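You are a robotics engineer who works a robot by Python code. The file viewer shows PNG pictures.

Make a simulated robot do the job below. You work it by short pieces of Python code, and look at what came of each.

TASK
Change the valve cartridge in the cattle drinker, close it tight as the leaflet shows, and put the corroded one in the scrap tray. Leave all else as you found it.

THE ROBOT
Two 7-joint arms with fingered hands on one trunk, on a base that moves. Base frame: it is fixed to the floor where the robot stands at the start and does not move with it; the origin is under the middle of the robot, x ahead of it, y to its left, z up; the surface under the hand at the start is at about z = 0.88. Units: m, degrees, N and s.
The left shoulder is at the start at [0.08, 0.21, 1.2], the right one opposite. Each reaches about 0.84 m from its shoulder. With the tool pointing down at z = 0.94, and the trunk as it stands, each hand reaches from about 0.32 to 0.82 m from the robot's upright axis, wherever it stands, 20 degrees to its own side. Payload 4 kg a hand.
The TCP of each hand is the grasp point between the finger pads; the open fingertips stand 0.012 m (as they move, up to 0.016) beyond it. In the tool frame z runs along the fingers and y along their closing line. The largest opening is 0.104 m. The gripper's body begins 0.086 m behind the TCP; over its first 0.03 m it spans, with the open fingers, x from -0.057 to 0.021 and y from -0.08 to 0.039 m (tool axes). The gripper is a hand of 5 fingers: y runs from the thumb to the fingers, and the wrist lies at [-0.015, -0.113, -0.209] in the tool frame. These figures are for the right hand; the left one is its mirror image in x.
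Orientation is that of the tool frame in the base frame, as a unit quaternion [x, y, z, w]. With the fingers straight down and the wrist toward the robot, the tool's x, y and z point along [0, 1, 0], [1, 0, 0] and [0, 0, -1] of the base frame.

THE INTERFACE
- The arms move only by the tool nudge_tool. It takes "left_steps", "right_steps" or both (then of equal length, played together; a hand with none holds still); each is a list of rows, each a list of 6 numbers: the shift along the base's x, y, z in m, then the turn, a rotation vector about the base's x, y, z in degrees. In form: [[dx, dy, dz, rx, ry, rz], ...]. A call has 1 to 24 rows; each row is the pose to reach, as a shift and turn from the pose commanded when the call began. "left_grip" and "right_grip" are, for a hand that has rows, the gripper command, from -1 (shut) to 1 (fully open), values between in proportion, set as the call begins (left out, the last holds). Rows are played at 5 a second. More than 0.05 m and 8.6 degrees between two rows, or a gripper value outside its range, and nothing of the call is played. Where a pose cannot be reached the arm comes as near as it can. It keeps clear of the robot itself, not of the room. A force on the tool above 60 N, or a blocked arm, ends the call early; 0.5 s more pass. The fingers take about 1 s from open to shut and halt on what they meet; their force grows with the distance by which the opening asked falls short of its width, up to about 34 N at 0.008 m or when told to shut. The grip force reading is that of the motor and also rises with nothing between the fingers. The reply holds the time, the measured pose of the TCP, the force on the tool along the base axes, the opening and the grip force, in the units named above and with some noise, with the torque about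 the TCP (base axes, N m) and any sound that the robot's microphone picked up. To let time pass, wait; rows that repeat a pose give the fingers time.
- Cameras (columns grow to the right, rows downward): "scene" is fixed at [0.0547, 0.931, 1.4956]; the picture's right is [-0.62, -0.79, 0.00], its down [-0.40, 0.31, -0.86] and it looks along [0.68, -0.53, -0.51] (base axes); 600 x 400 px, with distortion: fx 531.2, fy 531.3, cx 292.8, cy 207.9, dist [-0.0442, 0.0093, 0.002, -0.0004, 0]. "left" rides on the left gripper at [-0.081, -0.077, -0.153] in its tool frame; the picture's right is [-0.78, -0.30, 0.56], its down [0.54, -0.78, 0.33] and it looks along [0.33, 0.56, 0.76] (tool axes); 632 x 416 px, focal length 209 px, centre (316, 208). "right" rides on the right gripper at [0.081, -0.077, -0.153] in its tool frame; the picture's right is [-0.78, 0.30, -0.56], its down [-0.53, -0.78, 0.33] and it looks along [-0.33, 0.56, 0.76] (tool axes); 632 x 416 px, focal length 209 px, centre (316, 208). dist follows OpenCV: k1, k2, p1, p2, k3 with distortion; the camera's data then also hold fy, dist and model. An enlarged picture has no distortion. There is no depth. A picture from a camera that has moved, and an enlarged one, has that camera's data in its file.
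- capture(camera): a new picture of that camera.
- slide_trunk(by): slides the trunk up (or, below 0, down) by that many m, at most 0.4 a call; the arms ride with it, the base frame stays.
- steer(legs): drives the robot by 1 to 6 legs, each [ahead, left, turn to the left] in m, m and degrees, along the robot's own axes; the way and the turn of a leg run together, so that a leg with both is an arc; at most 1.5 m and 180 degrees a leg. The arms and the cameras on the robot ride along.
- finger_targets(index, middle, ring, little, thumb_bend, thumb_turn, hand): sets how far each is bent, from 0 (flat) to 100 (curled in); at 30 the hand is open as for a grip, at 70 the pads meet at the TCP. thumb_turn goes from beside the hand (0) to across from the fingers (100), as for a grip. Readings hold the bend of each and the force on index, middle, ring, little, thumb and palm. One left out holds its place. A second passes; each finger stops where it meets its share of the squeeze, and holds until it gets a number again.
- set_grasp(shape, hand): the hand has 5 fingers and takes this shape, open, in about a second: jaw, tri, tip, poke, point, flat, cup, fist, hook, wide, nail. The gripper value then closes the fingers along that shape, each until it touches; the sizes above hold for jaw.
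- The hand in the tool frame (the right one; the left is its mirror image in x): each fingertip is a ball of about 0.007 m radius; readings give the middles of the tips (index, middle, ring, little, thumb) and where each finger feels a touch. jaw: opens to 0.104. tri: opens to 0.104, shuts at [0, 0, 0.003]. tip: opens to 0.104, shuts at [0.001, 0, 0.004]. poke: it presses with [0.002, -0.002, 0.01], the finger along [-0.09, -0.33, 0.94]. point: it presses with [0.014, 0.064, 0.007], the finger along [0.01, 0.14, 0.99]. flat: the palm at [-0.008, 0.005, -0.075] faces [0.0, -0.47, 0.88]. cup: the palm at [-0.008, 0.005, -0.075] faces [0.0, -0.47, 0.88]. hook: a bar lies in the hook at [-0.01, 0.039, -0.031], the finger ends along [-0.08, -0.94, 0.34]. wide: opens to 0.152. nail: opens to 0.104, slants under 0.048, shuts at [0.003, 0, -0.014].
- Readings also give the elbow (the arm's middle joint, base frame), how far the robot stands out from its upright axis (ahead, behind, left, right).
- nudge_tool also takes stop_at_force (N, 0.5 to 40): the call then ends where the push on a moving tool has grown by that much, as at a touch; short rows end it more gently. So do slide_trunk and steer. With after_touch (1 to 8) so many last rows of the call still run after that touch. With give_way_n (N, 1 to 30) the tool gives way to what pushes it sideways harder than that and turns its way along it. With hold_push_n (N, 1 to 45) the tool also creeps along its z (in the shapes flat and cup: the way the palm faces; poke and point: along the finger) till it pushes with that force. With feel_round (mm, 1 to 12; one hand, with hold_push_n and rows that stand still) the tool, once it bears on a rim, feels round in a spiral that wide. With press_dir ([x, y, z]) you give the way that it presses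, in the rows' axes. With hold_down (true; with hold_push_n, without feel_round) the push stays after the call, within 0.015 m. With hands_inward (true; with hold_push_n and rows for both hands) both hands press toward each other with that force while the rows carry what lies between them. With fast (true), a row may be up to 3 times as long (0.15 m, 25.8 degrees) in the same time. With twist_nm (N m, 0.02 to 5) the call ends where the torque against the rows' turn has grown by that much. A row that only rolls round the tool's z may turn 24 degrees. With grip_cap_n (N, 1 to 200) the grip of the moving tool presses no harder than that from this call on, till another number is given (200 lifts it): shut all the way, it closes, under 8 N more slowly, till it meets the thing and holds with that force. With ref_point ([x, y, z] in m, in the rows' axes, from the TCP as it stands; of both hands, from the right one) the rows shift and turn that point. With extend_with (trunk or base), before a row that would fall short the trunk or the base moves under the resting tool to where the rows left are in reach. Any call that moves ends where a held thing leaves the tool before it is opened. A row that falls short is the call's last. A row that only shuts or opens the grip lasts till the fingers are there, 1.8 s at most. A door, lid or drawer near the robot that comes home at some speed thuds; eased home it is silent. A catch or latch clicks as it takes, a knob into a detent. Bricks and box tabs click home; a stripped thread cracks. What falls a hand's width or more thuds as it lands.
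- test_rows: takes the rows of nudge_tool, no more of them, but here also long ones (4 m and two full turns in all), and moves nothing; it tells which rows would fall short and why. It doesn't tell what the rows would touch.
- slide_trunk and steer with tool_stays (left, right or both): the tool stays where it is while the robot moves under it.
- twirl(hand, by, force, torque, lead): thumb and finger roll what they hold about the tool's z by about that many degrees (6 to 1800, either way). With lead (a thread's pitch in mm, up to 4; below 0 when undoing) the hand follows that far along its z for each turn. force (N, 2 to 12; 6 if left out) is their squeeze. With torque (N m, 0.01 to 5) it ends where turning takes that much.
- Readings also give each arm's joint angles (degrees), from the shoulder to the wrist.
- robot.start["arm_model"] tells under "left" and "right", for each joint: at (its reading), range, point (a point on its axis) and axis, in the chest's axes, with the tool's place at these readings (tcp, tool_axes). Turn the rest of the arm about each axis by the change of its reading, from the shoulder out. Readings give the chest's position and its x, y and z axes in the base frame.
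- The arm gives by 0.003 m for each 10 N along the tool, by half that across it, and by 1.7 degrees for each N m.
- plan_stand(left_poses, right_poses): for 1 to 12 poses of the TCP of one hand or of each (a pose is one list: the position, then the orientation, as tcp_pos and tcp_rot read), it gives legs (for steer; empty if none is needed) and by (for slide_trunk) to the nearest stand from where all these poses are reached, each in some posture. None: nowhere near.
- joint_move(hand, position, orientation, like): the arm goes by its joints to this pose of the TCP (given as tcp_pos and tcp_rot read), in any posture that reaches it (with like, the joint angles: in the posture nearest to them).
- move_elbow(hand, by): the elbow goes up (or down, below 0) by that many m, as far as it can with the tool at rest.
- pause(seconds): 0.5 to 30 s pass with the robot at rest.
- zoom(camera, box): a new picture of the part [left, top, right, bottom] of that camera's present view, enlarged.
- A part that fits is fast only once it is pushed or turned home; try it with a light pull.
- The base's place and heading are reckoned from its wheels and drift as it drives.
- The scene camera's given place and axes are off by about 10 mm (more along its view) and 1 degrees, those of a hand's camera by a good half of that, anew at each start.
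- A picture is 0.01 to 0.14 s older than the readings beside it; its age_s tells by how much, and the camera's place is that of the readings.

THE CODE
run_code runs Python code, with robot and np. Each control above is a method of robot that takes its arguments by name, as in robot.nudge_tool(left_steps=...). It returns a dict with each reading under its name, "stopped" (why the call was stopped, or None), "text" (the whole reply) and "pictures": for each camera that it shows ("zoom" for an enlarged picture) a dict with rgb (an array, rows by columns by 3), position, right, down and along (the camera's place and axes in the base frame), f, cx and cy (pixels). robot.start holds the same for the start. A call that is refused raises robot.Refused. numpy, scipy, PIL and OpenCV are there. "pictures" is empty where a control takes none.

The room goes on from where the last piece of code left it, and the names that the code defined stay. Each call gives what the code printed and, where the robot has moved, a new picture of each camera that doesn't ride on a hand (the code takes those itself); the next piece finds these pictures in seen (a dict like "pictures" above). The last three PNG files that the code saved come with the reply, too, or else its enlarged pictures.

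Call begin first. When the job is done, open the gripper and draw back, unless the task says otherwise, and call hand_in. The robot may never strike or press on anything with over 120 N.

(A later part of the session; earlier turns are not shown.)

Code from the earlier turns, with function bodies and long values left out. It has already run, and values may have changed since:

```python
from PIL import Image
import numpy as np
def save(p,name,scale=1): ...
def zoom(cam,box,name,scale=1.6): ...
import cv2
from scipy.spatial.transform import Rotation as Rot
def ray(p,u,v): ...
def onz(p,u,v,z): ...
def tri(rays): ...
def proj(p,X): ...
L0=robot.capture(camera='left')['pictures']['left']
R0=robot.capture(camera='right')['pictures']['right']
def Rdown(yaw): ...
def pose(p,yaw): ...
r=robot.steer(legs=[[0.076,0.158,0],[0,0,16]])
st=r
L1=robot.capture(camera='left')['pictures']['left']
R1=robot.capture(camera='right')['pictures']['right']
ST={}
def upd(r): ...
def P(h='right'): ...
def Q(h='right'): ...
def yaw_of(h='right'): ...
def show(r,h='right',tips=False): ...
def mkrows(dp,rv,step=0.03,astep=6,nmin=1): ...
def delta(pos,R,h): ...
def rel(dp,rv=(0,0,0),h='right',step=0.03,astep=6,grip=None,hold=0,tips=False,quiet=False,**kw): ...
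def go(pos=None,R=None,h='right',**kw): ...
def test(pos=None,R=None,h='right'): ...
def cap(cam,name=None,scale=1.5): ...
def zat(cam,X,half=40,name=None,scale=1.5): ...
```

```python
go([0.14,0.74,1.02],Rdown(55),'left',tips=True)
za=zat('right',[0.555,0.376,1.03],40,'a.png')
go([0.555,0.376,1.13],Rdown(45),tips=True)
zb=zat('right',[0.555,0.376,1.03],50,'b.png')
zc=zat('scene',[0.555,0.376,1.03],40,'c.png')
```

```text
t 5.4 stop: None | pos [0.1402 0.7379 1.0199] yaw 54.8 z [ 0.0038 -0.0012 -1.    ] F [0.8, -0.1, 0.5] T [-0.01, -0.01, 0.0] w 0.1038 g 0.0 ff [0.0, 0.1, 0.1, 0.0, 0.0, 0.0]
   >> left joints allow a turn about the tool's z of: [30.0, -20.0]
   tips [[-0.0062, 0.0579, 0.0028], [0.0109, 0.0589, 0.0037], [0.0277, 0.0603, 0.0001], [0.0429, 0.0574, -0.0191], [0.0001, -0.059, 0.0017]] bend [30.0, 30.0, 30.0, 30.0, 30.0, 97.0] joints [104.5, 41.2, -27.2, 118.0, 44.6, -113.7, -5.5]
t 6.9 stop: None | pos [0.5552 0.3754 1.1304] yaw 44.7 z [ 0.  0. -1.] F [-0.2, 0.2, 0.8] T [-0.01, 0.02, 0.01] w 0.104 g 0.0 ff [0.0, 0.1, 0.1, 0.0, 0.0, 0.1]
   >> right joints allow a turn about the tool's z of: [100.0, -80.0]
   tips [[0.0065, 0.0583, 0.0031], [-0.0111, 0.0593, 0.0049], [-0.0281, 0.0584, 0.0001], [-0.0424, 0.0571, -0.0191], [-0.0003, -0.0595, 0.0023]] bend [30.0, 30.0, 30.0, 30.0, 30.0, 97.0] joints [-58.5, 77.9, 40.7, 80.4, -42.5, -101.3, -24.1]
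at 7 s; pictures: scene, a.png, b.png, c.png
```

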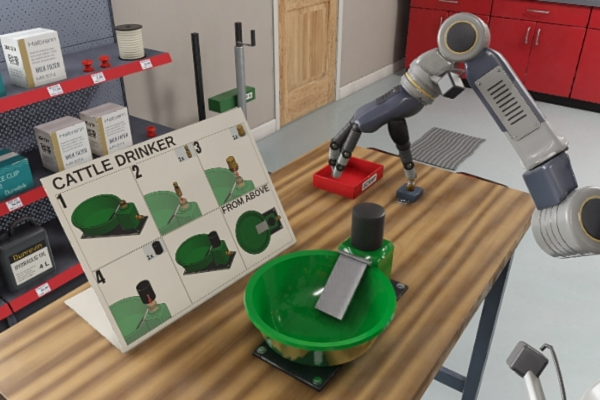

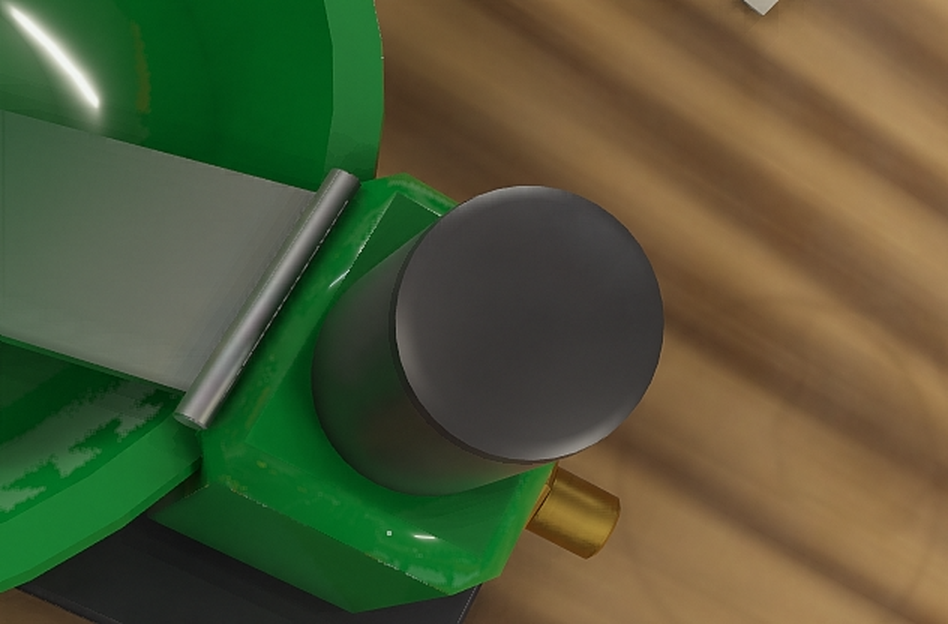

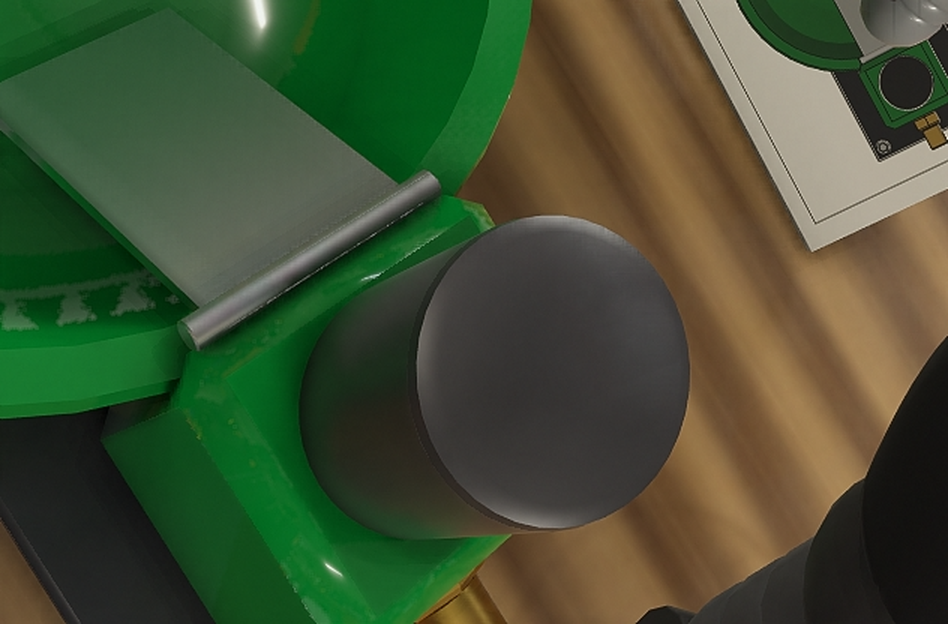

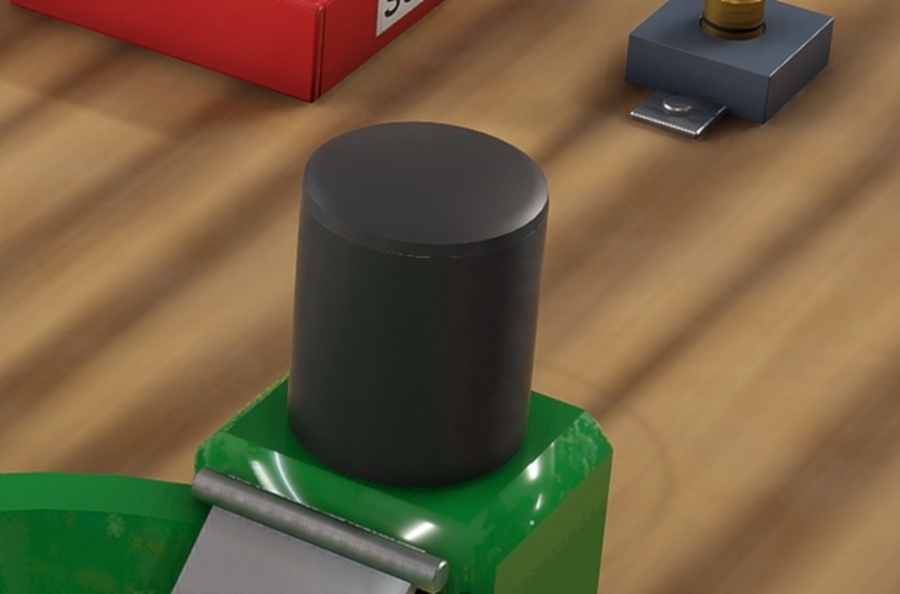

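```python
import pickle
CAL=[]
def grab():
    p=cap('right'); z=zat('right',[0.555,0.376,1.02],70)
    CAL.append(dict(p=p,z=z,pos=P().copy(),R=Q()))
def tilt(R,rx,ry): return R*Rot.from_euler('xy',[rx,ry],degrees=True)
grab()
seq=[([0.555,0.376,1.13],Rdown(70)),([0.555,0.376,1.13],Rdown(95)),([0.555,0.376,1.13],Rdown(115)),
     ([0.555,0.376,1.18],tilt(Rdown(85),15,0)),([0.555,0.376,1.18],tilt(Rdown(55),0,15)),([0.555,0.376,1.17],tilt(Rdown(40),-15,0)),
     ([0.555,0.376,1.15],tilt(Rdown(30),0,-15)),([0.555,0.376,1.13],Rdown(15)),([0.555,0.376,1.13],Rdown(-10)),([0.555,0.376,1.13],Rdown(-30)),([0.555,0.376,1.10],Rdown(5)),([0.555,0.376,1.10],Rdown(45))]
for pos,R in seq:
    go(pos,R,hold=2); grab()
ims=[Image.fromarray(c['z']['rgb']).resize((316,208)) for c in CAL]
M=Image.new('RGB',(316*4,208*4))
for i,im in enumerate(ims): M.paste(im,((i%4)*316,(i//4)*208))
M.save('a.png')
```

```text
t 9.2 stop: None | pos [0.5538 0.3749 1.1306] yaw 70.1 z [ 0.  0. -1.] F [-0.1, 0.4, -0.4] T [0.0, 0.01, 0.03] w 0.104 g 0.1 ff [0.0, 0.0, 0.0, 0.1, 0.0, 0.0]
   >> right joints allow a turn about the tool's z of: [120.0, -50.0]
t 10.7 stop: None | pos [0.5555 0.3758 1.13  ] yaw 95.3 z [ 0.  0. -1.] F [0.3, -1.6, -0.2] T [-0.01, 0.02, -0.01] w 0.104 g 0.1 ff [0.0, 0.1, 0.0, 0.0, 0.0, 0.1]
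   >> right joints allow a turn about the tool's z of: [150.0, -30.0]
t 12.0 stop: None | pos [0.5551 0.378  1.1299] yaw 114.8 z [-0.005  -0.0052 -1.    ] F [0.1, -0.4, -0.8] T [0.02, -0.02, -0.01] w 0.104 g 0.1 ff [0.0, 0.0, 0.1, 0.1, 0.1, 0.1]
   >> right joints allow a turn about the tool's z of: [170.0, -10.0]
t 13.7 stop: None | pos [0.555  0.3738 1.1799] yaw 84.9 z [-0.0176 -0.2612 -0.9651] F [-0.2, -0.2, 0.6] T [0.02, -0.04, 0.0] w 0.104 g 0.0 ff [0.0, 0.0, 0.0, 0.0, 0.0, 0.1]
   >> right joints allow a turn about the tool's z of: [110.0, 0.0]
t 15.6 stop: None | pos [0.5556 0.3768 1.1804] yaw 55.0 z [-0.2157  0.1532 -0.9644] F [0.0, 0.5, -0.2] T [0.01, -0.02, -0.01] w 0.104 g 0.0 ff [0.1, 0.1, 0.0, 0.0, 0.0, 0.0]
   >> right joints allow a turn about the tool's z of: [80.0, -40.0]
t 17.3 stop: None | pos [0.554  0.3739 1.1704] yaw 39.9 z [ 0.2041  0.1649 -0.965 ] F [-0.3, 0.3, 0.6] T [0.0, -0.02, 0.03] w 0.104 g 0.0 ff [0.0, 0.0, 0.0, 0.0, 0.0, 0.0]
   >> right joints allow a turn about the tool's z of: [110.0, -80.0]
t 18.7 stop: None | pos [0.5547 0.3773 1.1512] yaw 30.2 z [ 0.1264 -0.2257 -0.966 ] F [0.0, 0.0, 0.0] T [0.02, -0.02, 0.03] w 0.104 g 0.1 ff [0.0, 0.0, 0.1, 0.1, 0.0, 0.0]
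   >> right joints allow a turn about the tool's z of: [80.0, -90.0]
t 20.0 stop: None | pos [0.5553 0.3763 1.1289] yaw 15.1 z [ 0.004  0.002 -1.   ] F [-0.2, 0.1, 0.4] T [0.01, -0.03, 0.01] w 0.104 g 0.0 ff [0.0, 0.0, 0.0, 0.0, 0.0, 0.1]
   >> right joints allow a turn about the tool's z of: [70.0, -110.0]
t 21.5 stop: None | pos [0.5554 0.3754 1.1298] yaw -10.6 z [-0.0018 -0.0041 -1.    ] F [0.2, -0.7, 0.2] T [0.01, -0.01, -0.01] w 0.104 g 0.0 ff [0.0, 0.1, 0.0, 0.2, 0.0, 0.1]
   >> right joints allow a turn about the tool's z of: [40.0, -140.0]
t 22.8 stop: None | pos [0.556  0.3762 1.1296] yaw -29.6 z [ 0.0037 -0.0025 -1.    ] F [-0.6, -0.3, -0.7] T [0.02, -0.04, 0.0] w 0.104 g 0.1 ff [0.0, 0.0, 0.0, 0.1, 0.1, 0.0]
   >> right joints allow a turn about the tool's z of: [20.0, -160.0]
t 24.5 stop: None | pos [0.5551 0.3758 1.1007] yaw 4.6 z [-0.0055 -0.0031 -1.    ] F [0.8, -0.2, 0.2] T [0.01, 0.02, 0.0] w 0.104 g 0.0 ff [0.0, 0.1, 0.0, 0.0, 0.0, 0.0]
   >> right joints allow a turn about the tool's z of: [60.0, -150.0]
t 26.8 stop: None | pos [0.5537 0.3756 1.0994] yaw 45.5 z [-0.0011  0.0026 -1.    ] F [-1.4, -0.9, 0.4] T [0.01, -0.03, -0.02] w 0.104 g 0.1 ff [0.0, 0.0, 0.0, 0.1, 0.0, 0.1]
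   >> right joints allow a turn about the tool's z of: [110.0, -110.0]
at 27 s; pictures: scene, a.png
```

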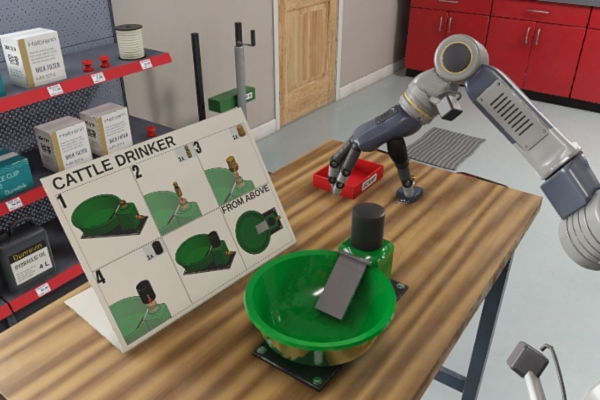

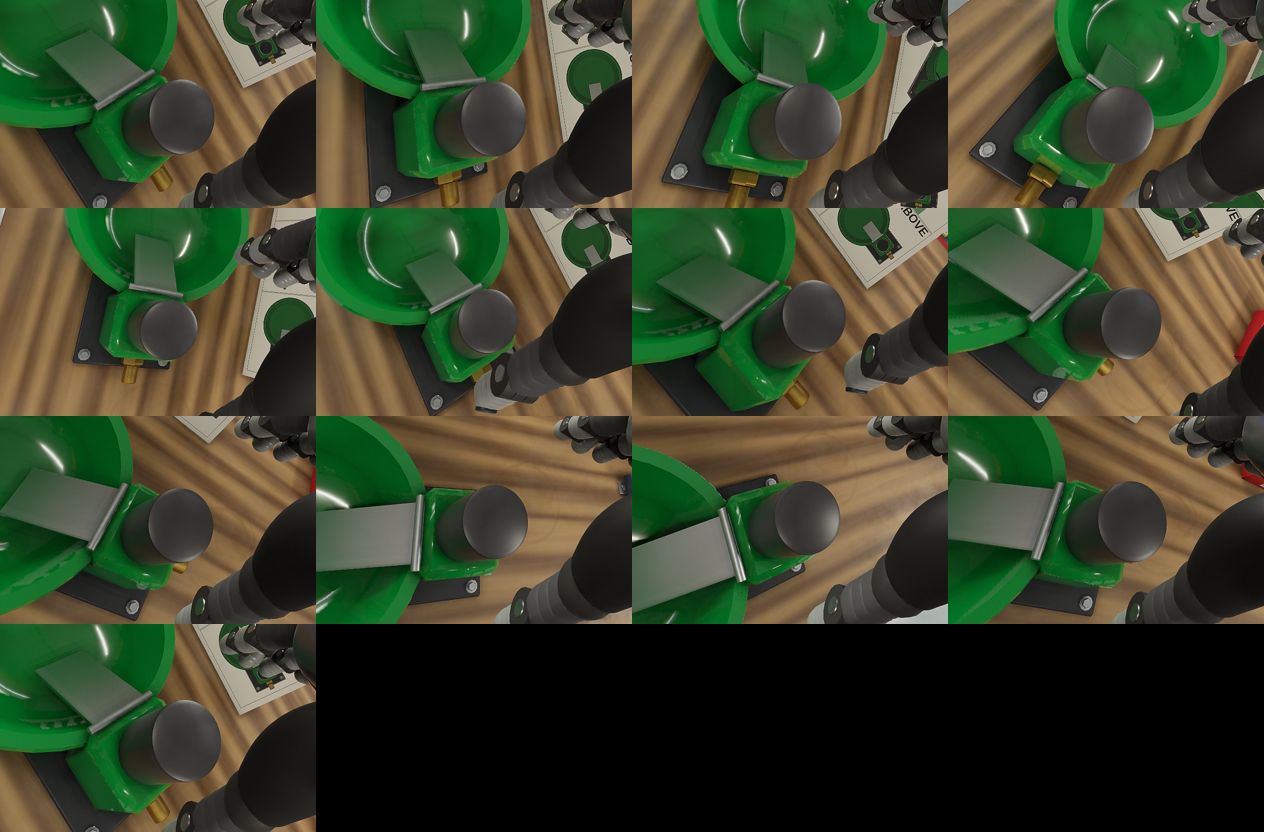

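```python
from scipy.optimize import least_squares
def camR(p): return np.array([p['right'],p['down'],p['along']],float).T
stack=np.array([c['p']['rgb'] for c in CAL],float)
sd=stack.std(0).mean(2)
poly=np.array([[315,180],[400,165],[632,280],[632,416],[430,416],[400,320],[275,355],[275,315],[350,245],[320,225]])
mask=np.full((416,632),255,np.uint8); cv2.fillPoly(mask,[poly],0)
sift=cv2.SIFT_create(nfeatures=6000,contrastThreshold=0.02,enable_precise_upscale=True) if hasattr(cv2,'SIFT_create') else None
F=[]
for c in CAL:
    g=cv2.cvtColor(c['p']['rgb'],cv2.COLOR_RGB2GRAY)
    k,d=sift.detectAndCompute(g,mask); F.append((np.array([x.pt for x in k])+0.5,d))
bf=cv2.BFMatcher(); pairs=[]
def dirs(p,uv): 
    d=np.c_[(uv[:,0]-p['cx'])/p['f'],(uv[:,1]-p['cy'])/p['f'],np.ones(len(uv))]; return d/np.linalg.norm(d,axis=1)[:,None]
for i in range(len(CAL)):
    for j in range(i+1,len(CAL)):
        m=[a for a,b in bf.knnMatch(F[i][1],F[j][1],k=2) if a.distance<0.7*b.distance]
        if len(m)<15: continue
        a=dirs(CAL[i]['p'],F[i][0][[x.queryIdx for x in m]]); b=dirs(CAL[j]['p'],F[j][0][[x.trainIdx for x in m]])
        pairs.append((i,j,a,b))
def corr(p,x):
    R=camR(p); return np.array(p['position'])+R@x[:3], R@Rot.from_rotvec(x[3:6]).as_matrix()
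def res(x,prs):
    out=[]
    for i,j,a,b in prs:
        o1,R1=corr(CAL[i]['p'],x);o2,R2=corr(CAL[j]['p'],x)
        t=o2-o1; t/=np.linalg.norm(t); A=a@R1.T;B=b@R2.T
        n1=np.cross(t,A);n2=np.cross(t,B)
        e=(n1*B).sum(1)/np.sqrt((n1**2).sum(1)+(n2**2).sum(1)+1e-6)
        out.append(e*209)
    return out
x=np.zeros(6)
prs=pairs
for th in (6,3,2):
    rr=res(x,pairs); prs=[(i,j,a[abs(e)<th],b[abs(e)<th]) for (i,j,a,b),e in zip(pairs,rr)]
    s=least_squares(lambda x:np.concatenate(res(x,prs)),x,loss='soft_l1',f_scale=0.5,x_scale=0.01); x=s.x
    print(len(s.fun),np.median(abs(s.fun)),x[:3]*1000,np.degrees(x[3:]))
print('before',np.median(abs(np.concatenate(res(np.zeros(6),prs)))))
XR=x.copy()
for c in CAL[:5]:
    Rm=c['R'].as_matrix(); print(Rm.T@(c['p']['position']-c['pos']), Rm.T@c['p']['along'])
```

```text
3302 0.24177037980677085 [-3.751  -2.8332  4.1658] [0.822  0.631  0.0346]
3178 0.22464406245288382 [-4.7771 -4.0395  4.5166] [0.699  0.7018 0.0522]
3084 0.2201411483305885 [-4.7518 -4.5231  4.4239] [0.6537 0.6909 0.0323]
before 0.5934222460418577
[ 0.0796 -0.0777 -0.1533] [-0.3336  0.555   0.7619]
[ 0.0813 -0.0776 -0.1522] [-0.3339  0.5557  0.7613]
[ 0.0808 -0.0773 -0.1533] [-0.3339  0.5573  0.7603]
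[ 0.0809 -0.0794 -0.153 ] [-0.333   0.5567  0.7611]
[ 0.0803 -0.0779 -0.1546] [-0.3333  0.5548  0.7622]
at 27 s; pictures: none, as the robot has not moved
```

```python
def fix(p,x=None):
    x=XR if x is None else x
    o,R=corr(p,x); q=dict(p); q['position']=o; q['right'],q['down'],q['along']=R.T; return q
def projN(p,X):
    q=(np.asarray(X)-p['position'])@camR(p); return np.c_[p['cx']+p['f']*q[:,0]/q[:,2],p['cy']+p['f']*q[:,1]/q[:,2]]
th_=np.linspace(0,2*np.pi,90,endpoint=False)
def circ(c,r,z): return np.c_[c[0]+r*np.cos(th_),c[1]+r*np.sin(th_),np.full(len(th_),z)]
def hull_d(pts,uv):
    from scipy.spatial import ConvexHull
    eq=ConvexHull(pts).equations; return (uv@eq[:,:2].T+eq[:,2]).max(1)
CON=[];vis=[]
for c in CAL:
    z=c['z']; im=cv2.GaussianBlur(z['rgb'],(0,0),1).astype(float)
    sat=(im.max(2)-im.min(2))/(im.max(2)+8)
    m=(sat<0.3).astype(np.uint8); m=cv2.morphologyEx(m,cv2.MORPH_OPEN,np.ones((9,9),np.uint8))
    n,lab=cv2.connectedComponents(m); u,v=proj(fix(z),[0.555,0.376,1.05]).astype(int)
    mm=(lab==lab[v,u]).astype(np.uint8)
    cs,_=cv2.findContours(mm,cv2.RETR_EXTERNAL,cv2.CHAIN_APPROX_NONE); cc=max(cs,key=len)[:,0,:][::4]+0.5
    cc=cc[(cc[:,0]>u-25)&(np.hypot(cc[:,0]-u,cc[:,1]-v)<110)]
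    CON.append(cc)
def hres(y):
    x=y[:6]; cx,cy,r,zt=y[6:10]; out=[]
    for k,(c,cc) in enumerate(zip(CAL,CON)):
        p=fix(c['z'],x); p['position']=p['position']+y[10+3*k:13+3*k]
        out.append(hull_d(projN(p,np.r_[circ((cx,cy),r,zt),circ((cx,cy),r,zt-0.06)]),cc))
    return np.concatenate(out)
def res2(y):
    out=[]
    for i,j,a,b in prs:
        o1,R1=corr(CAL[i]['p'],y);o2,R2=corr(CAL[j]['p'],y)
        o1=o1+y[10+3*i:13+3*i];o2=o2+y[10+3*j:13+3*j]
        k=10+3*len(CAL)
        R1=Rot.from_rotvec(y[k+3*i:k+3*i+3]).as_matrix()@R1;R2=Rot.from_rotvec(y[k+3*j:k+3*j+3]).as_matrix()@R2
        t=o2-o1; t/=np.linalg.norm(t); A=a@R1.T;B=b@R2.T
        n1=np.cross(t,A);n2=np.cross(t,B)
        out.append(209*(n1*B).sum(1)/np.sqrt((n1**2).sum(1)+(n2**2).sum(1)+1e-6))
    return np.concatenate(out)
n=len(CAL)
y=np.r_[XR,0.555,0.376,0.028,1.055,np.zeros(6*n)]
f=lambda y:np.r_[res2(y)/0.3,hres(y)/2,y[10:10+3*n]/0.0006,y[10+3*n:]/0.001]
s=least_squares(f,y,loss='soft_l1',x_scale=0.003,max_nfev=25); y=s.x
print(y[:3]*1000,np.degrees(y[3:6]),y[6:10],np.median(abs(res2(y))),np.median(abs(hres(y))))
print(y[10:10+3*n].std(),y[10+3*n:].std())
XR=y[:6].copy(); HOOD=y[6:10].copy()
ims=[]
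for c,cc in zip(CAL,CON):
    im=c['z']['rgb'].copy()
    for u,v in projN(fix(c['z']),np.r_[circ(HOOD[:2],HOOD[2],HOOD[3]),circ(HOOD[:2],HOOD[2],HOOD[3]-0.06)]): cv2.circle(im,(int(u),int(v)),1,(255,0,0),-1)
    ims.append(im)
Image.fromarray(np.vstack([np.hstack([ims[0],ims[3]]),np.hstack([ims[10],ims[12]])])).save('a.png')
```

```text
[-4.4098 -5.1456  5.5283] [0.5181 0.8036 0.061 ] [0.5623 0.3713 0.0277 1.052 ] 0.13509600433848157 0.5096582949530273
0.0005938809345060989 0.0008014176513183363
at 27 s; pictures: a.png
```

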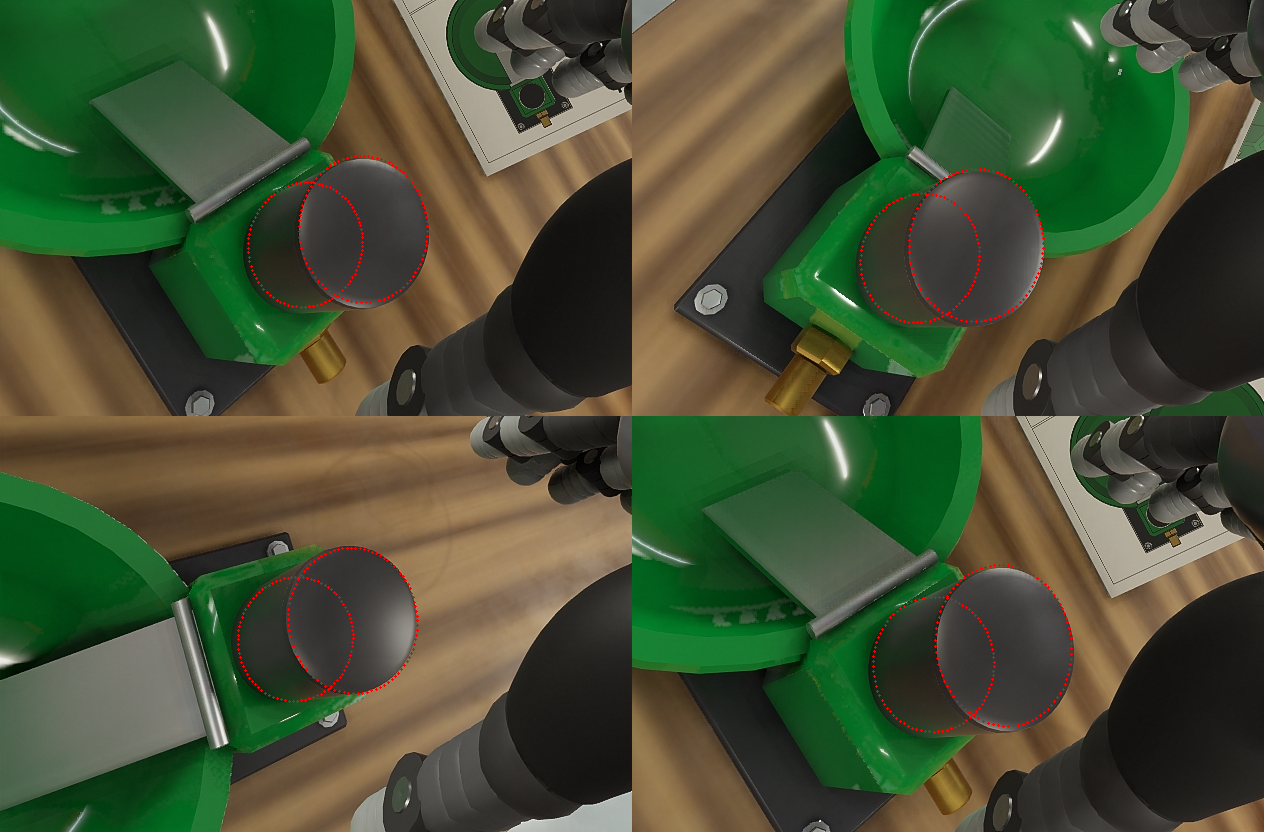

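```python
r=show(robot.set_grasp(shape='tri',hand='right'),tips=True)
def tipsW(h='right'): return P(h)+Q(h).apply(np.array(ST[h+'_fingertips']))
p=cap('right'); z=robot.zoom(camera='right',box=[200,150,480,370])['pictures']['zoom']
im=z['rgb'].copy()
for pp,col in ((z,(0,0,255)),(fix(z),(255,0,0))):
    for (u,v),X in zip(projN(pp,tipsW()),tipsW()): cv2.circle(im,(int(u),int(v)),int(0.007*pp['f']/np.linalg.norm(X-pp['position'])),col,1)
Image.fromarray(im).resize((1264,832),Image.LANCZOS).save('a.png')
```

```text
t 27.7 stop: None | pos [0.5535 0.3756 1.0993] yaw 45.3 z [-0.0011  0.0026 -1.    ] F [0.0, -0.3, 0.9] T [-0.04, 0.01, 0.0] w 0.1021 g 0.0 ff [0.0, 0.0, 0.0, 0.0, 0.0, 0.0]
   tips [[0.0088, 0.0578, 0.0028], [-0.0089, 0.0588, 0.0033], [-0.0244, -0.0073, -0.052], [-0.0364, -0.0091, -0.0546], [-0.0003, -0.0595, 0.0023]] bend [31.0, 30.0, 93.0, 92.0, 30.0, 97.0] joints [-66.1, 80.6, 54.8, 82.9, -51.6, -92.2, -31.4]
at 28 s; pictures: scene, a.png
```

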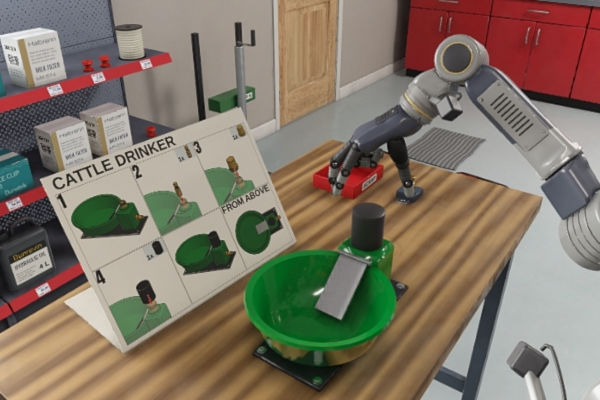

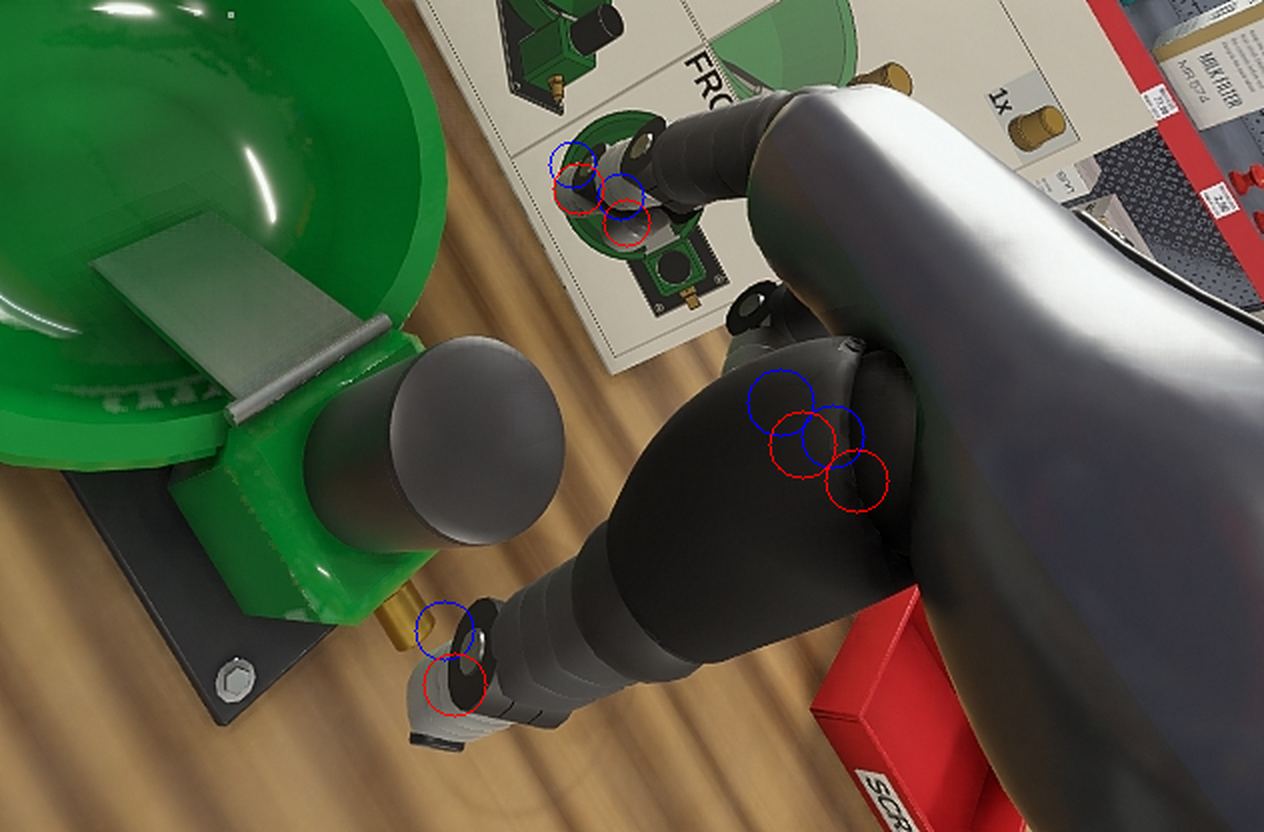

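```python
AX=HOOD[:2].copy()
go([AX[0],AX[1],1.075],Rdown(45),hold=1)
go([AX[0],AX[1],1.036],Rdown(45),step=0.01,stop_at_force=4)
zat('scene',[0.555,0.376,1.04],50,'a.png')
r=rel([0,0,0],grip=-1,hold=6,grip_cap_n=15,tips=True)
zat('scene',[0.555,0.376,1.04],50,'b.png')
zat('right',P(),70,'c.png')
```

```text
t 28.5 stop: None | pos [0.5625 0.3725 1.075 ] yaw 44.8 z [-0.0011  0.0026 -1.    ] F [0.0, 0.0, -0.9] T [0.0, -0.01, 0.0] w 0.1021 g 0.1 ff [0.1, 0.0, 0.1, 0.0, 0.0, 0.0]
   >> right joints allow a turn about the tool's z of: [110.0, -110.0]
t 30.4 stop: None | pos [0.5636 0.3716 1.0356] yaw 45.0 z [-0.0011  0.0026 -1.    ] F [-0.3, -0.1, -0.2] T [0.0, 0.0, -0.01] w 0.1021 g 0.1 ff [0.0, 0.0, 0.0, 0.1, 0.0, 0.1]
   >> right joints allow a turn about the tool's z of: [120.0, -110.0]
t 33.4 stop: None | pos [0.564  0.3713 1.0356] yaw 45.5 z [-0.0011  0.0026 -1.    ] F [0.8, -0.7, 0.6] T [0.01, 0.01, -0.04] w 0.0484 g 15.4 ff [7.8, 7.4, 0.0, 0.0, 14.3, 0.0]
   >> right joints allow a turn about the tool's z of: [120.0, -110.0]
   tips [[0.0084, 0.0318, 0.0037], [-0.0094, 0.0314, 0.0037], [-0.0251, -0.0074, -0.0622], [-0.0363, -0.0071, -0.0679], [0.0002, -0.0317, 0.0037]] bend [51.0, 52.0, 100.0, 100.0, 52.0, 100.0] joints [-66.8, 73.2, 60.0, 85.2, -46.4, -86.6, -33.3]
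at 33 s; pictures: scene, a.png, b.png, c.png
```

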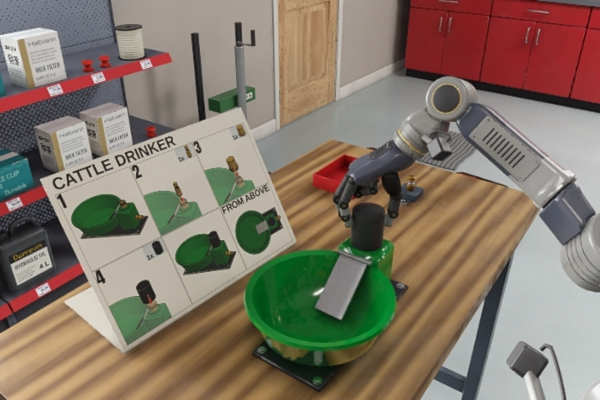

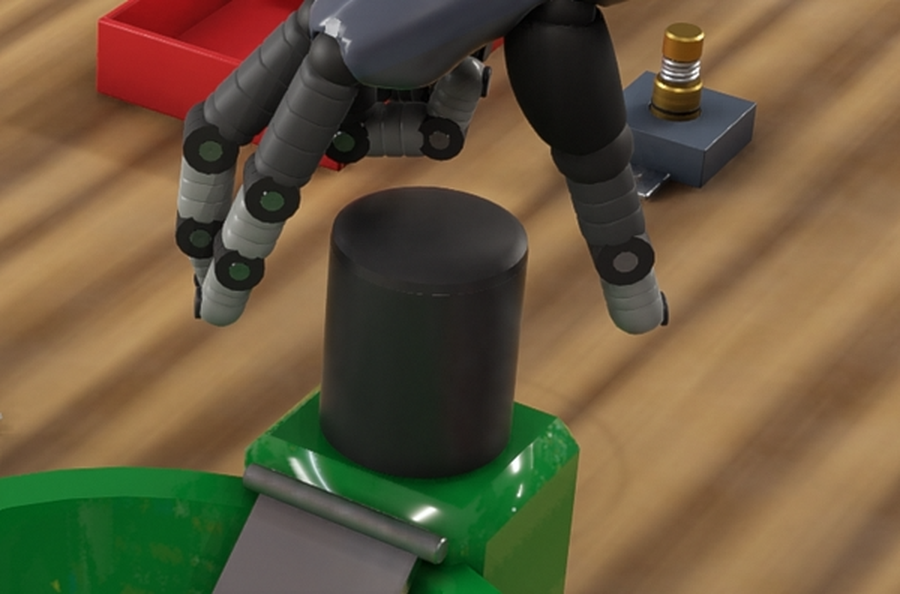

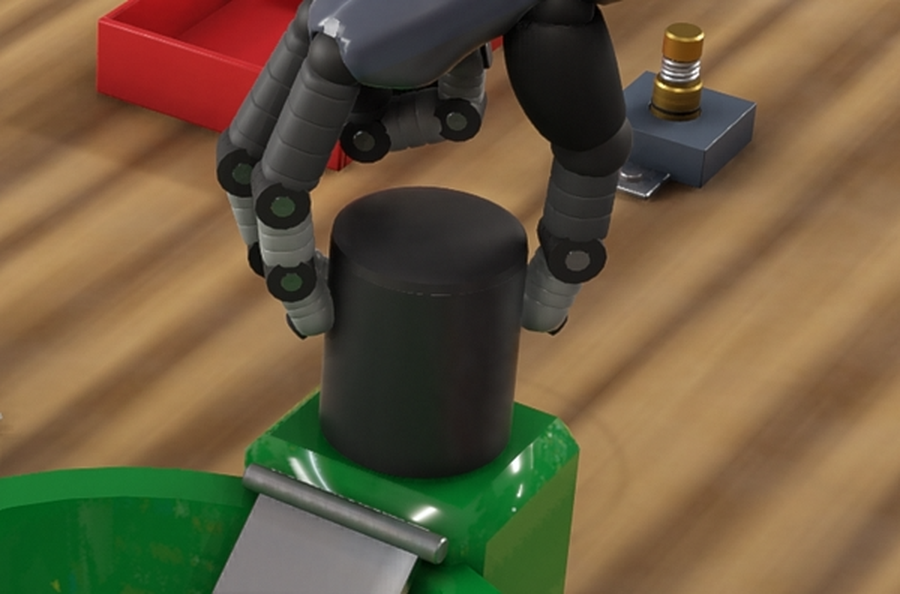

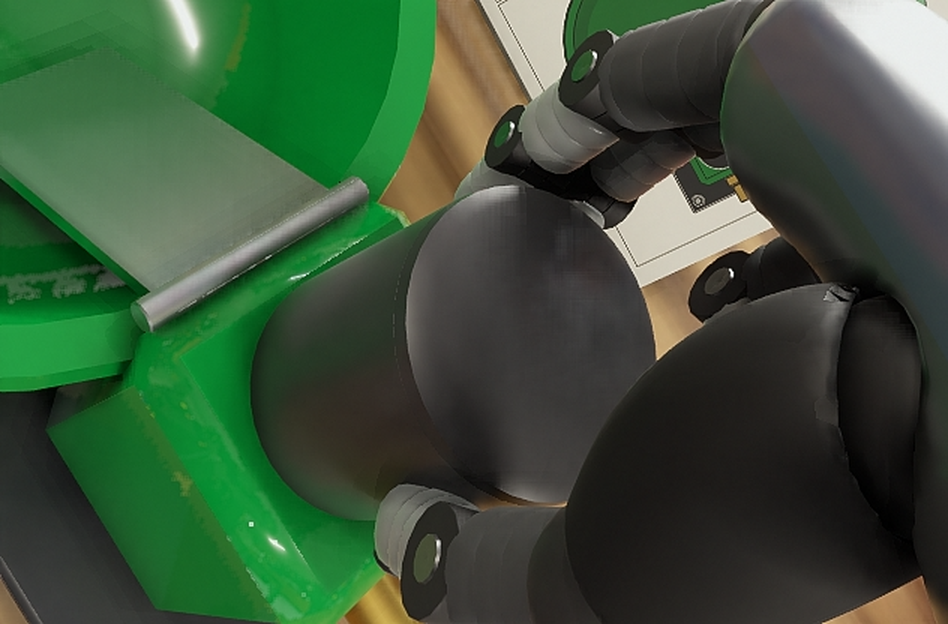

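```python
HOODGRIP=P().copy()
rel([0,0,0.012],step=0.002,stop_at_force=12)
zat('scene',[0.555,0.376,1.04],50,'a.png')
```

```text
t 35.0 stop: None | pos [0.562  0.37   1.0477] yaw 45.5 z [-0.0011  0.0026 -1.    ] F [0.1, 0.1, -0.5] T [0.0, -0.01, 0.01] w 0.0477 g 15.0 ff [7.3, 7.0, 0.0, 0.0, 14.3, 0.0]
   >> right joints allow a turn about the tool's z of: [110.0, -110.0]
   >> heard: pop
at 35 s; pictures: scene, a.png
```

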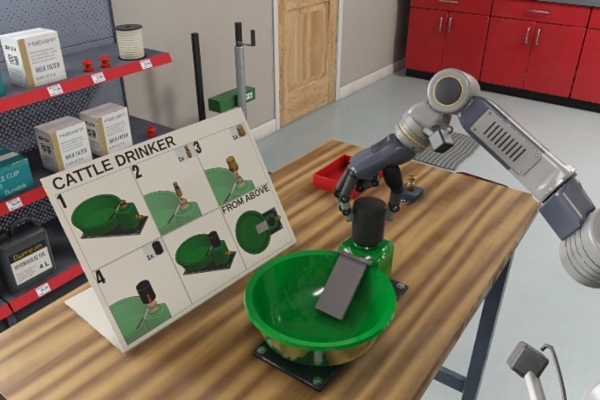

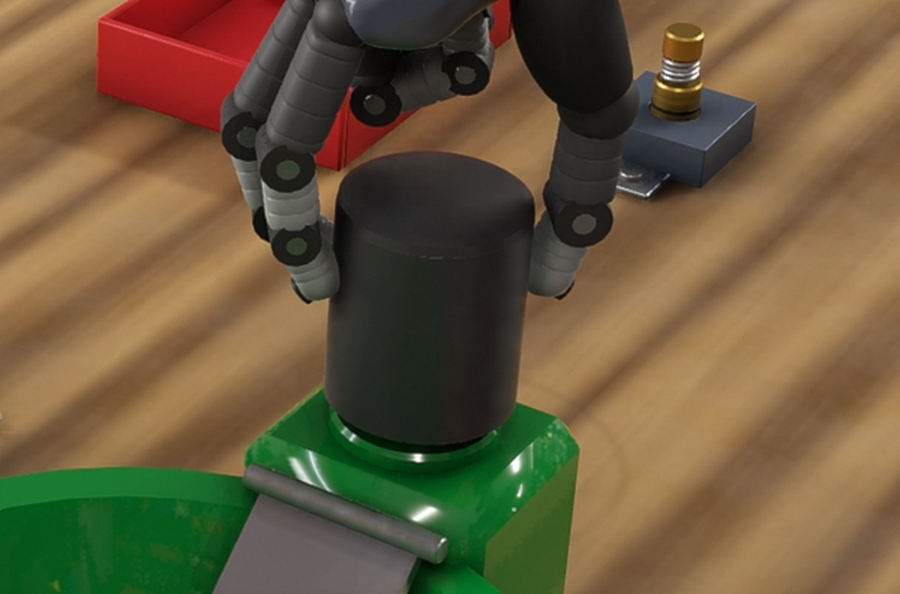

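```python
rel([0,0,0.075],step=0.008,stop_at_force=6)
zat('scene',[0.555,0.376,1.05],50,'a.png')
go([0.555,0.12,1.12],Rdown(16))
go([0.555,0.12,0.96],Rdown(16),step=0.02,hold=1)
cap('right','b.png')
zat('scene',[0.555,0.376,1.02],33,'c.png')
```

```text
t 38.5 stop: None | pos [0.5625 0.3706 1.1243] yaw 45.5 z [-0.0029  0.0034 -1.    ] F [0.2, 0.6, 0.1] T [-0.02, -0.02, -0.03] w 0.0477 g 14.8 ff [7.3, 7.0, 0.0, 0.0, 14.2, 0.0]
   >> right joints allow a turn about the tool's z of: [100.0, -100.0]
t 40.7 stop: None | pos [0.5548 0.1199 1.1192] yaw 15.9 z [-0.0008 -0.0044 -1.    ] F [-0.8, 1.2, -1.0] T [0.02, 0.01, 0.01] w 0.0472 g 14.5 ff [7.3, 6.6, 0.1, 0.0, 14.2, 0.0]
   >> right joints allow a turn about the tool's z of: [120.0, -40.0]
t 42.8 stop: None | pos [0.5565 0.1194 0.9594] yaw 15.9 z [ 0.  0. -1.] F [-0.4, -0.6, 0.3] T [-0.05, -0.03, -0.01] w 0.0474 g 15.3 ff [7.0, 6.6, 0.1, 0.0, 14.0, 0.1]
   >> right joints allow a turn about the tool's z of: [200.0, -130.0]
at 43 s; pictures: scene, a.png, b.png, c.png
```

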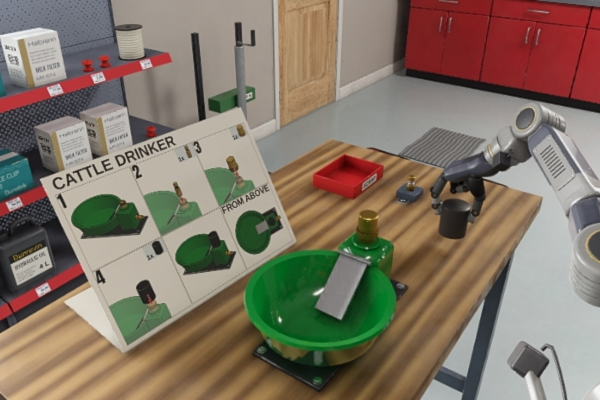

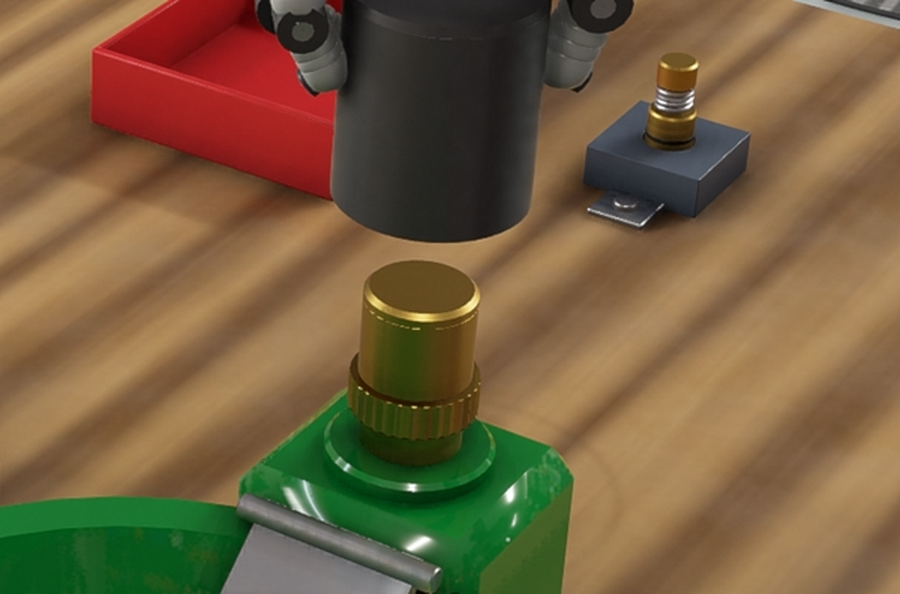

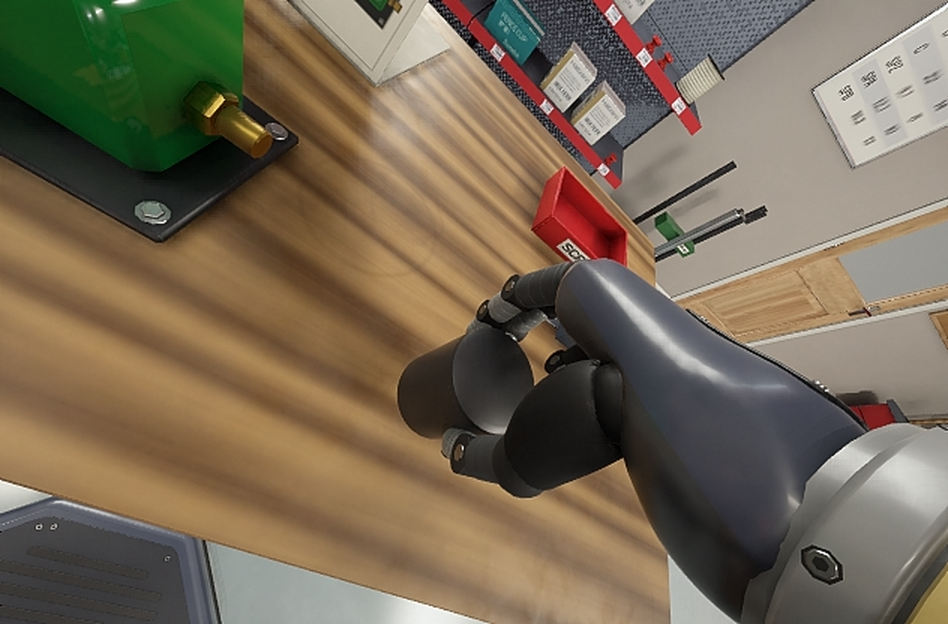

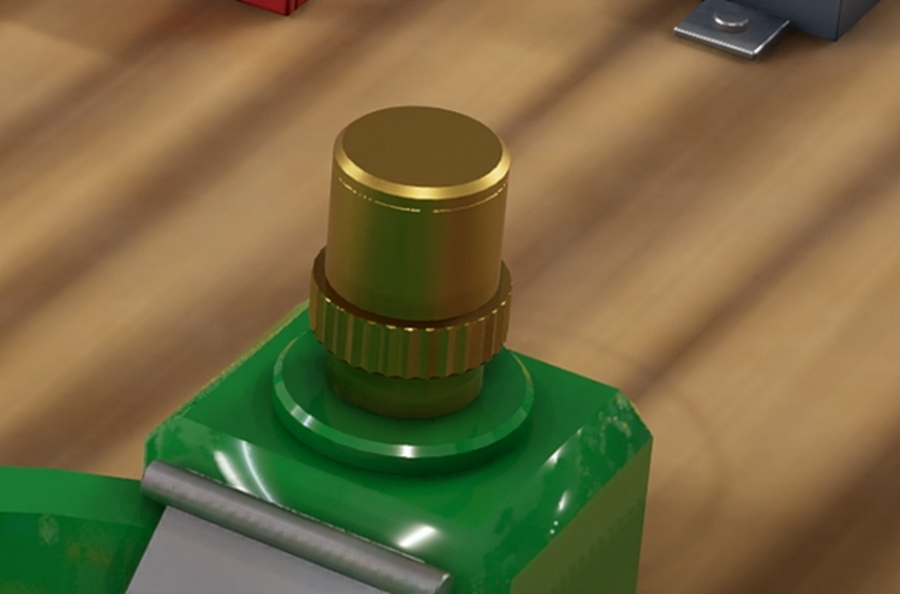

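```python
REFCAP=zat('scene',[0.555,0.376,1.02],33); save(REFCAP,'refcap.png')
rel([0,0,-0.05],step=0.003,stop_at_force=2.5)
zat('scene',[0.555,0.12,0.91],40,'a.png')
```

```text
t 46.0 stop: stopped in row 14 (right hand): the force on the tool changed by as much as was asked; the commanded pose now lies on the row's line, as far along as the tool got | pos [0.5551 0.121  0.9264] yaw 15.9 z [ 0.0016 -0.0012 -1.    ] F [0.1, 0.3, 0.5] T [-0.01, -0.04, 0.01] w 0.0474 g 15.1 ff [7.5, 6.4, 0.1, 0.0, 14.2, 0.0]
   >> right joints allow a turn about the tool's z of: [200.0, -130.0]
   >> stopped in row 14 (right hand): the force on the tool changed by as much as was asked; the commanded pose now lies on the row's line, as far along as the tool got
at 46 s; pictures: scene, refcap.png, a.png
```

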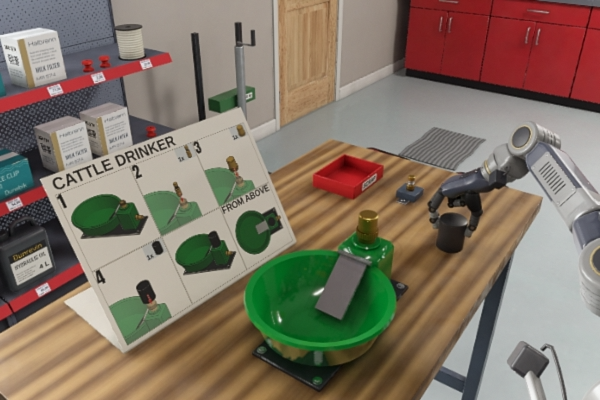

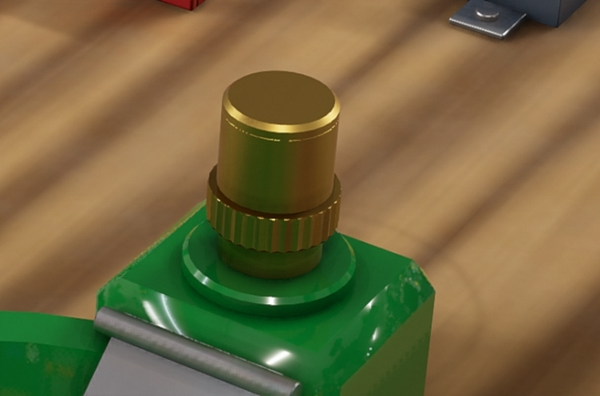

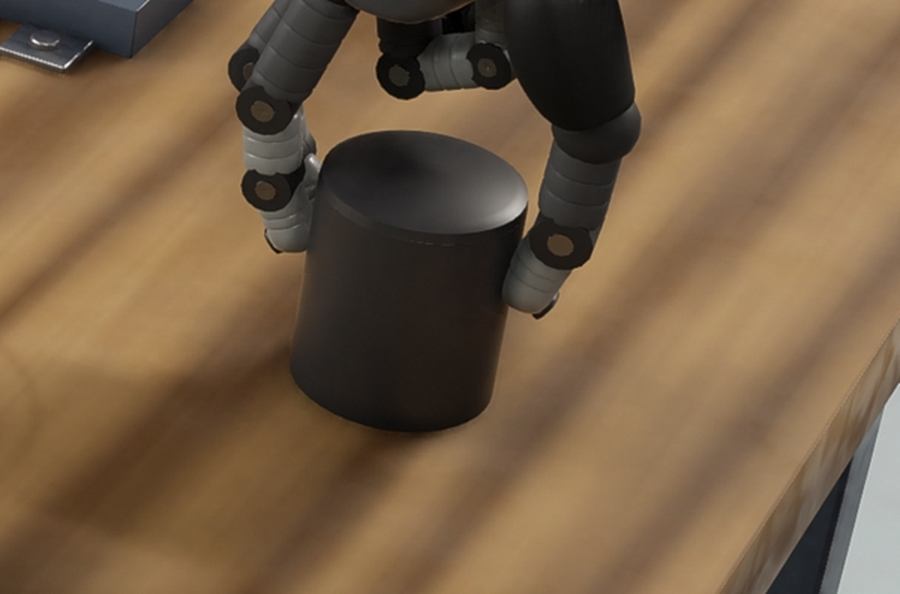

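```python
HOODPUT=P().copy()
rel([0,0,0],grip=1,hold=4)
rel([0,0,0.10],step=0.02)
go([0.72,0.02,1.0],Rdown(0),hold=2)
h1=fix(zat('right',[0.733,0.02,0.92],34,'a.png')); f1=fix(cap('right'))
go([0.72,0.02,1.0],Rdown(60),hold=2)
h2=fix(zat('right',[0.733,0.02,0.92],34,'b.png')); f2=fix(cap('right','c.png'))
```

```text
t 51.9 stop: None | pos [0.5546 0.1207 0.926 ] yaw 15.9 z [ 0.0016 -0.0012 -1.    ] F [-0.3, 0.1, -0.7] T [-0.01, -0.02, -0.01] w 0.098 g 0.1 ff [0.0, 0.0, 0.1, 0.0, 0.0, 0.0]
   >> right joints allow a turn about the tool's z of: [200.0, -130.0]
t 53.5 stop: None | pos [0.5546 0.1187 1.0252] yaw 15.9 z [ 0.0016 -0.0012 -1.    ] F [-0.2, 0.8, -0.2] T [0.02, -0.02, 0.0] w 0.098 g 0.0 ff [0.0, 0.0, 0.1, 0.0, 0.0, 0.1]
   >> right joints allow a turn about the tool's z of: [170.0, -120.0]
t 55.6 stop: None | pos [0.7205 0.0223 0.9999] yaw -0.0 z [-0.0028 -0.0028 -1.    ] F [-0.2, -0.6, 0.6] T [-0.03, -0.03, 0.0] w 0.098 g 0.2 ff [0.0, 0.0, 0.0, 0.0, 0.0, 0.0]
   >> right joints allow a turn about the tool's z of: [120.0, -130.0]
t 58.2 stop: None | pos [0.7198 0.0199 1.0002] yaw 59.9 z [-0.0005 -0.0019 -1.    ] F [-0.1, 0.0, -0.4] T [0.01, 0.02, 0.03] w 0.098 g 0.1 ff [0.1, 0.0, 0.1, 0.1, 0.1, 0.1]
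   >> right joints allow a turn about the tool's z of: [180.0, -60.0]
at 58 s; pictures: scene, a.png, b.png, c.png
```

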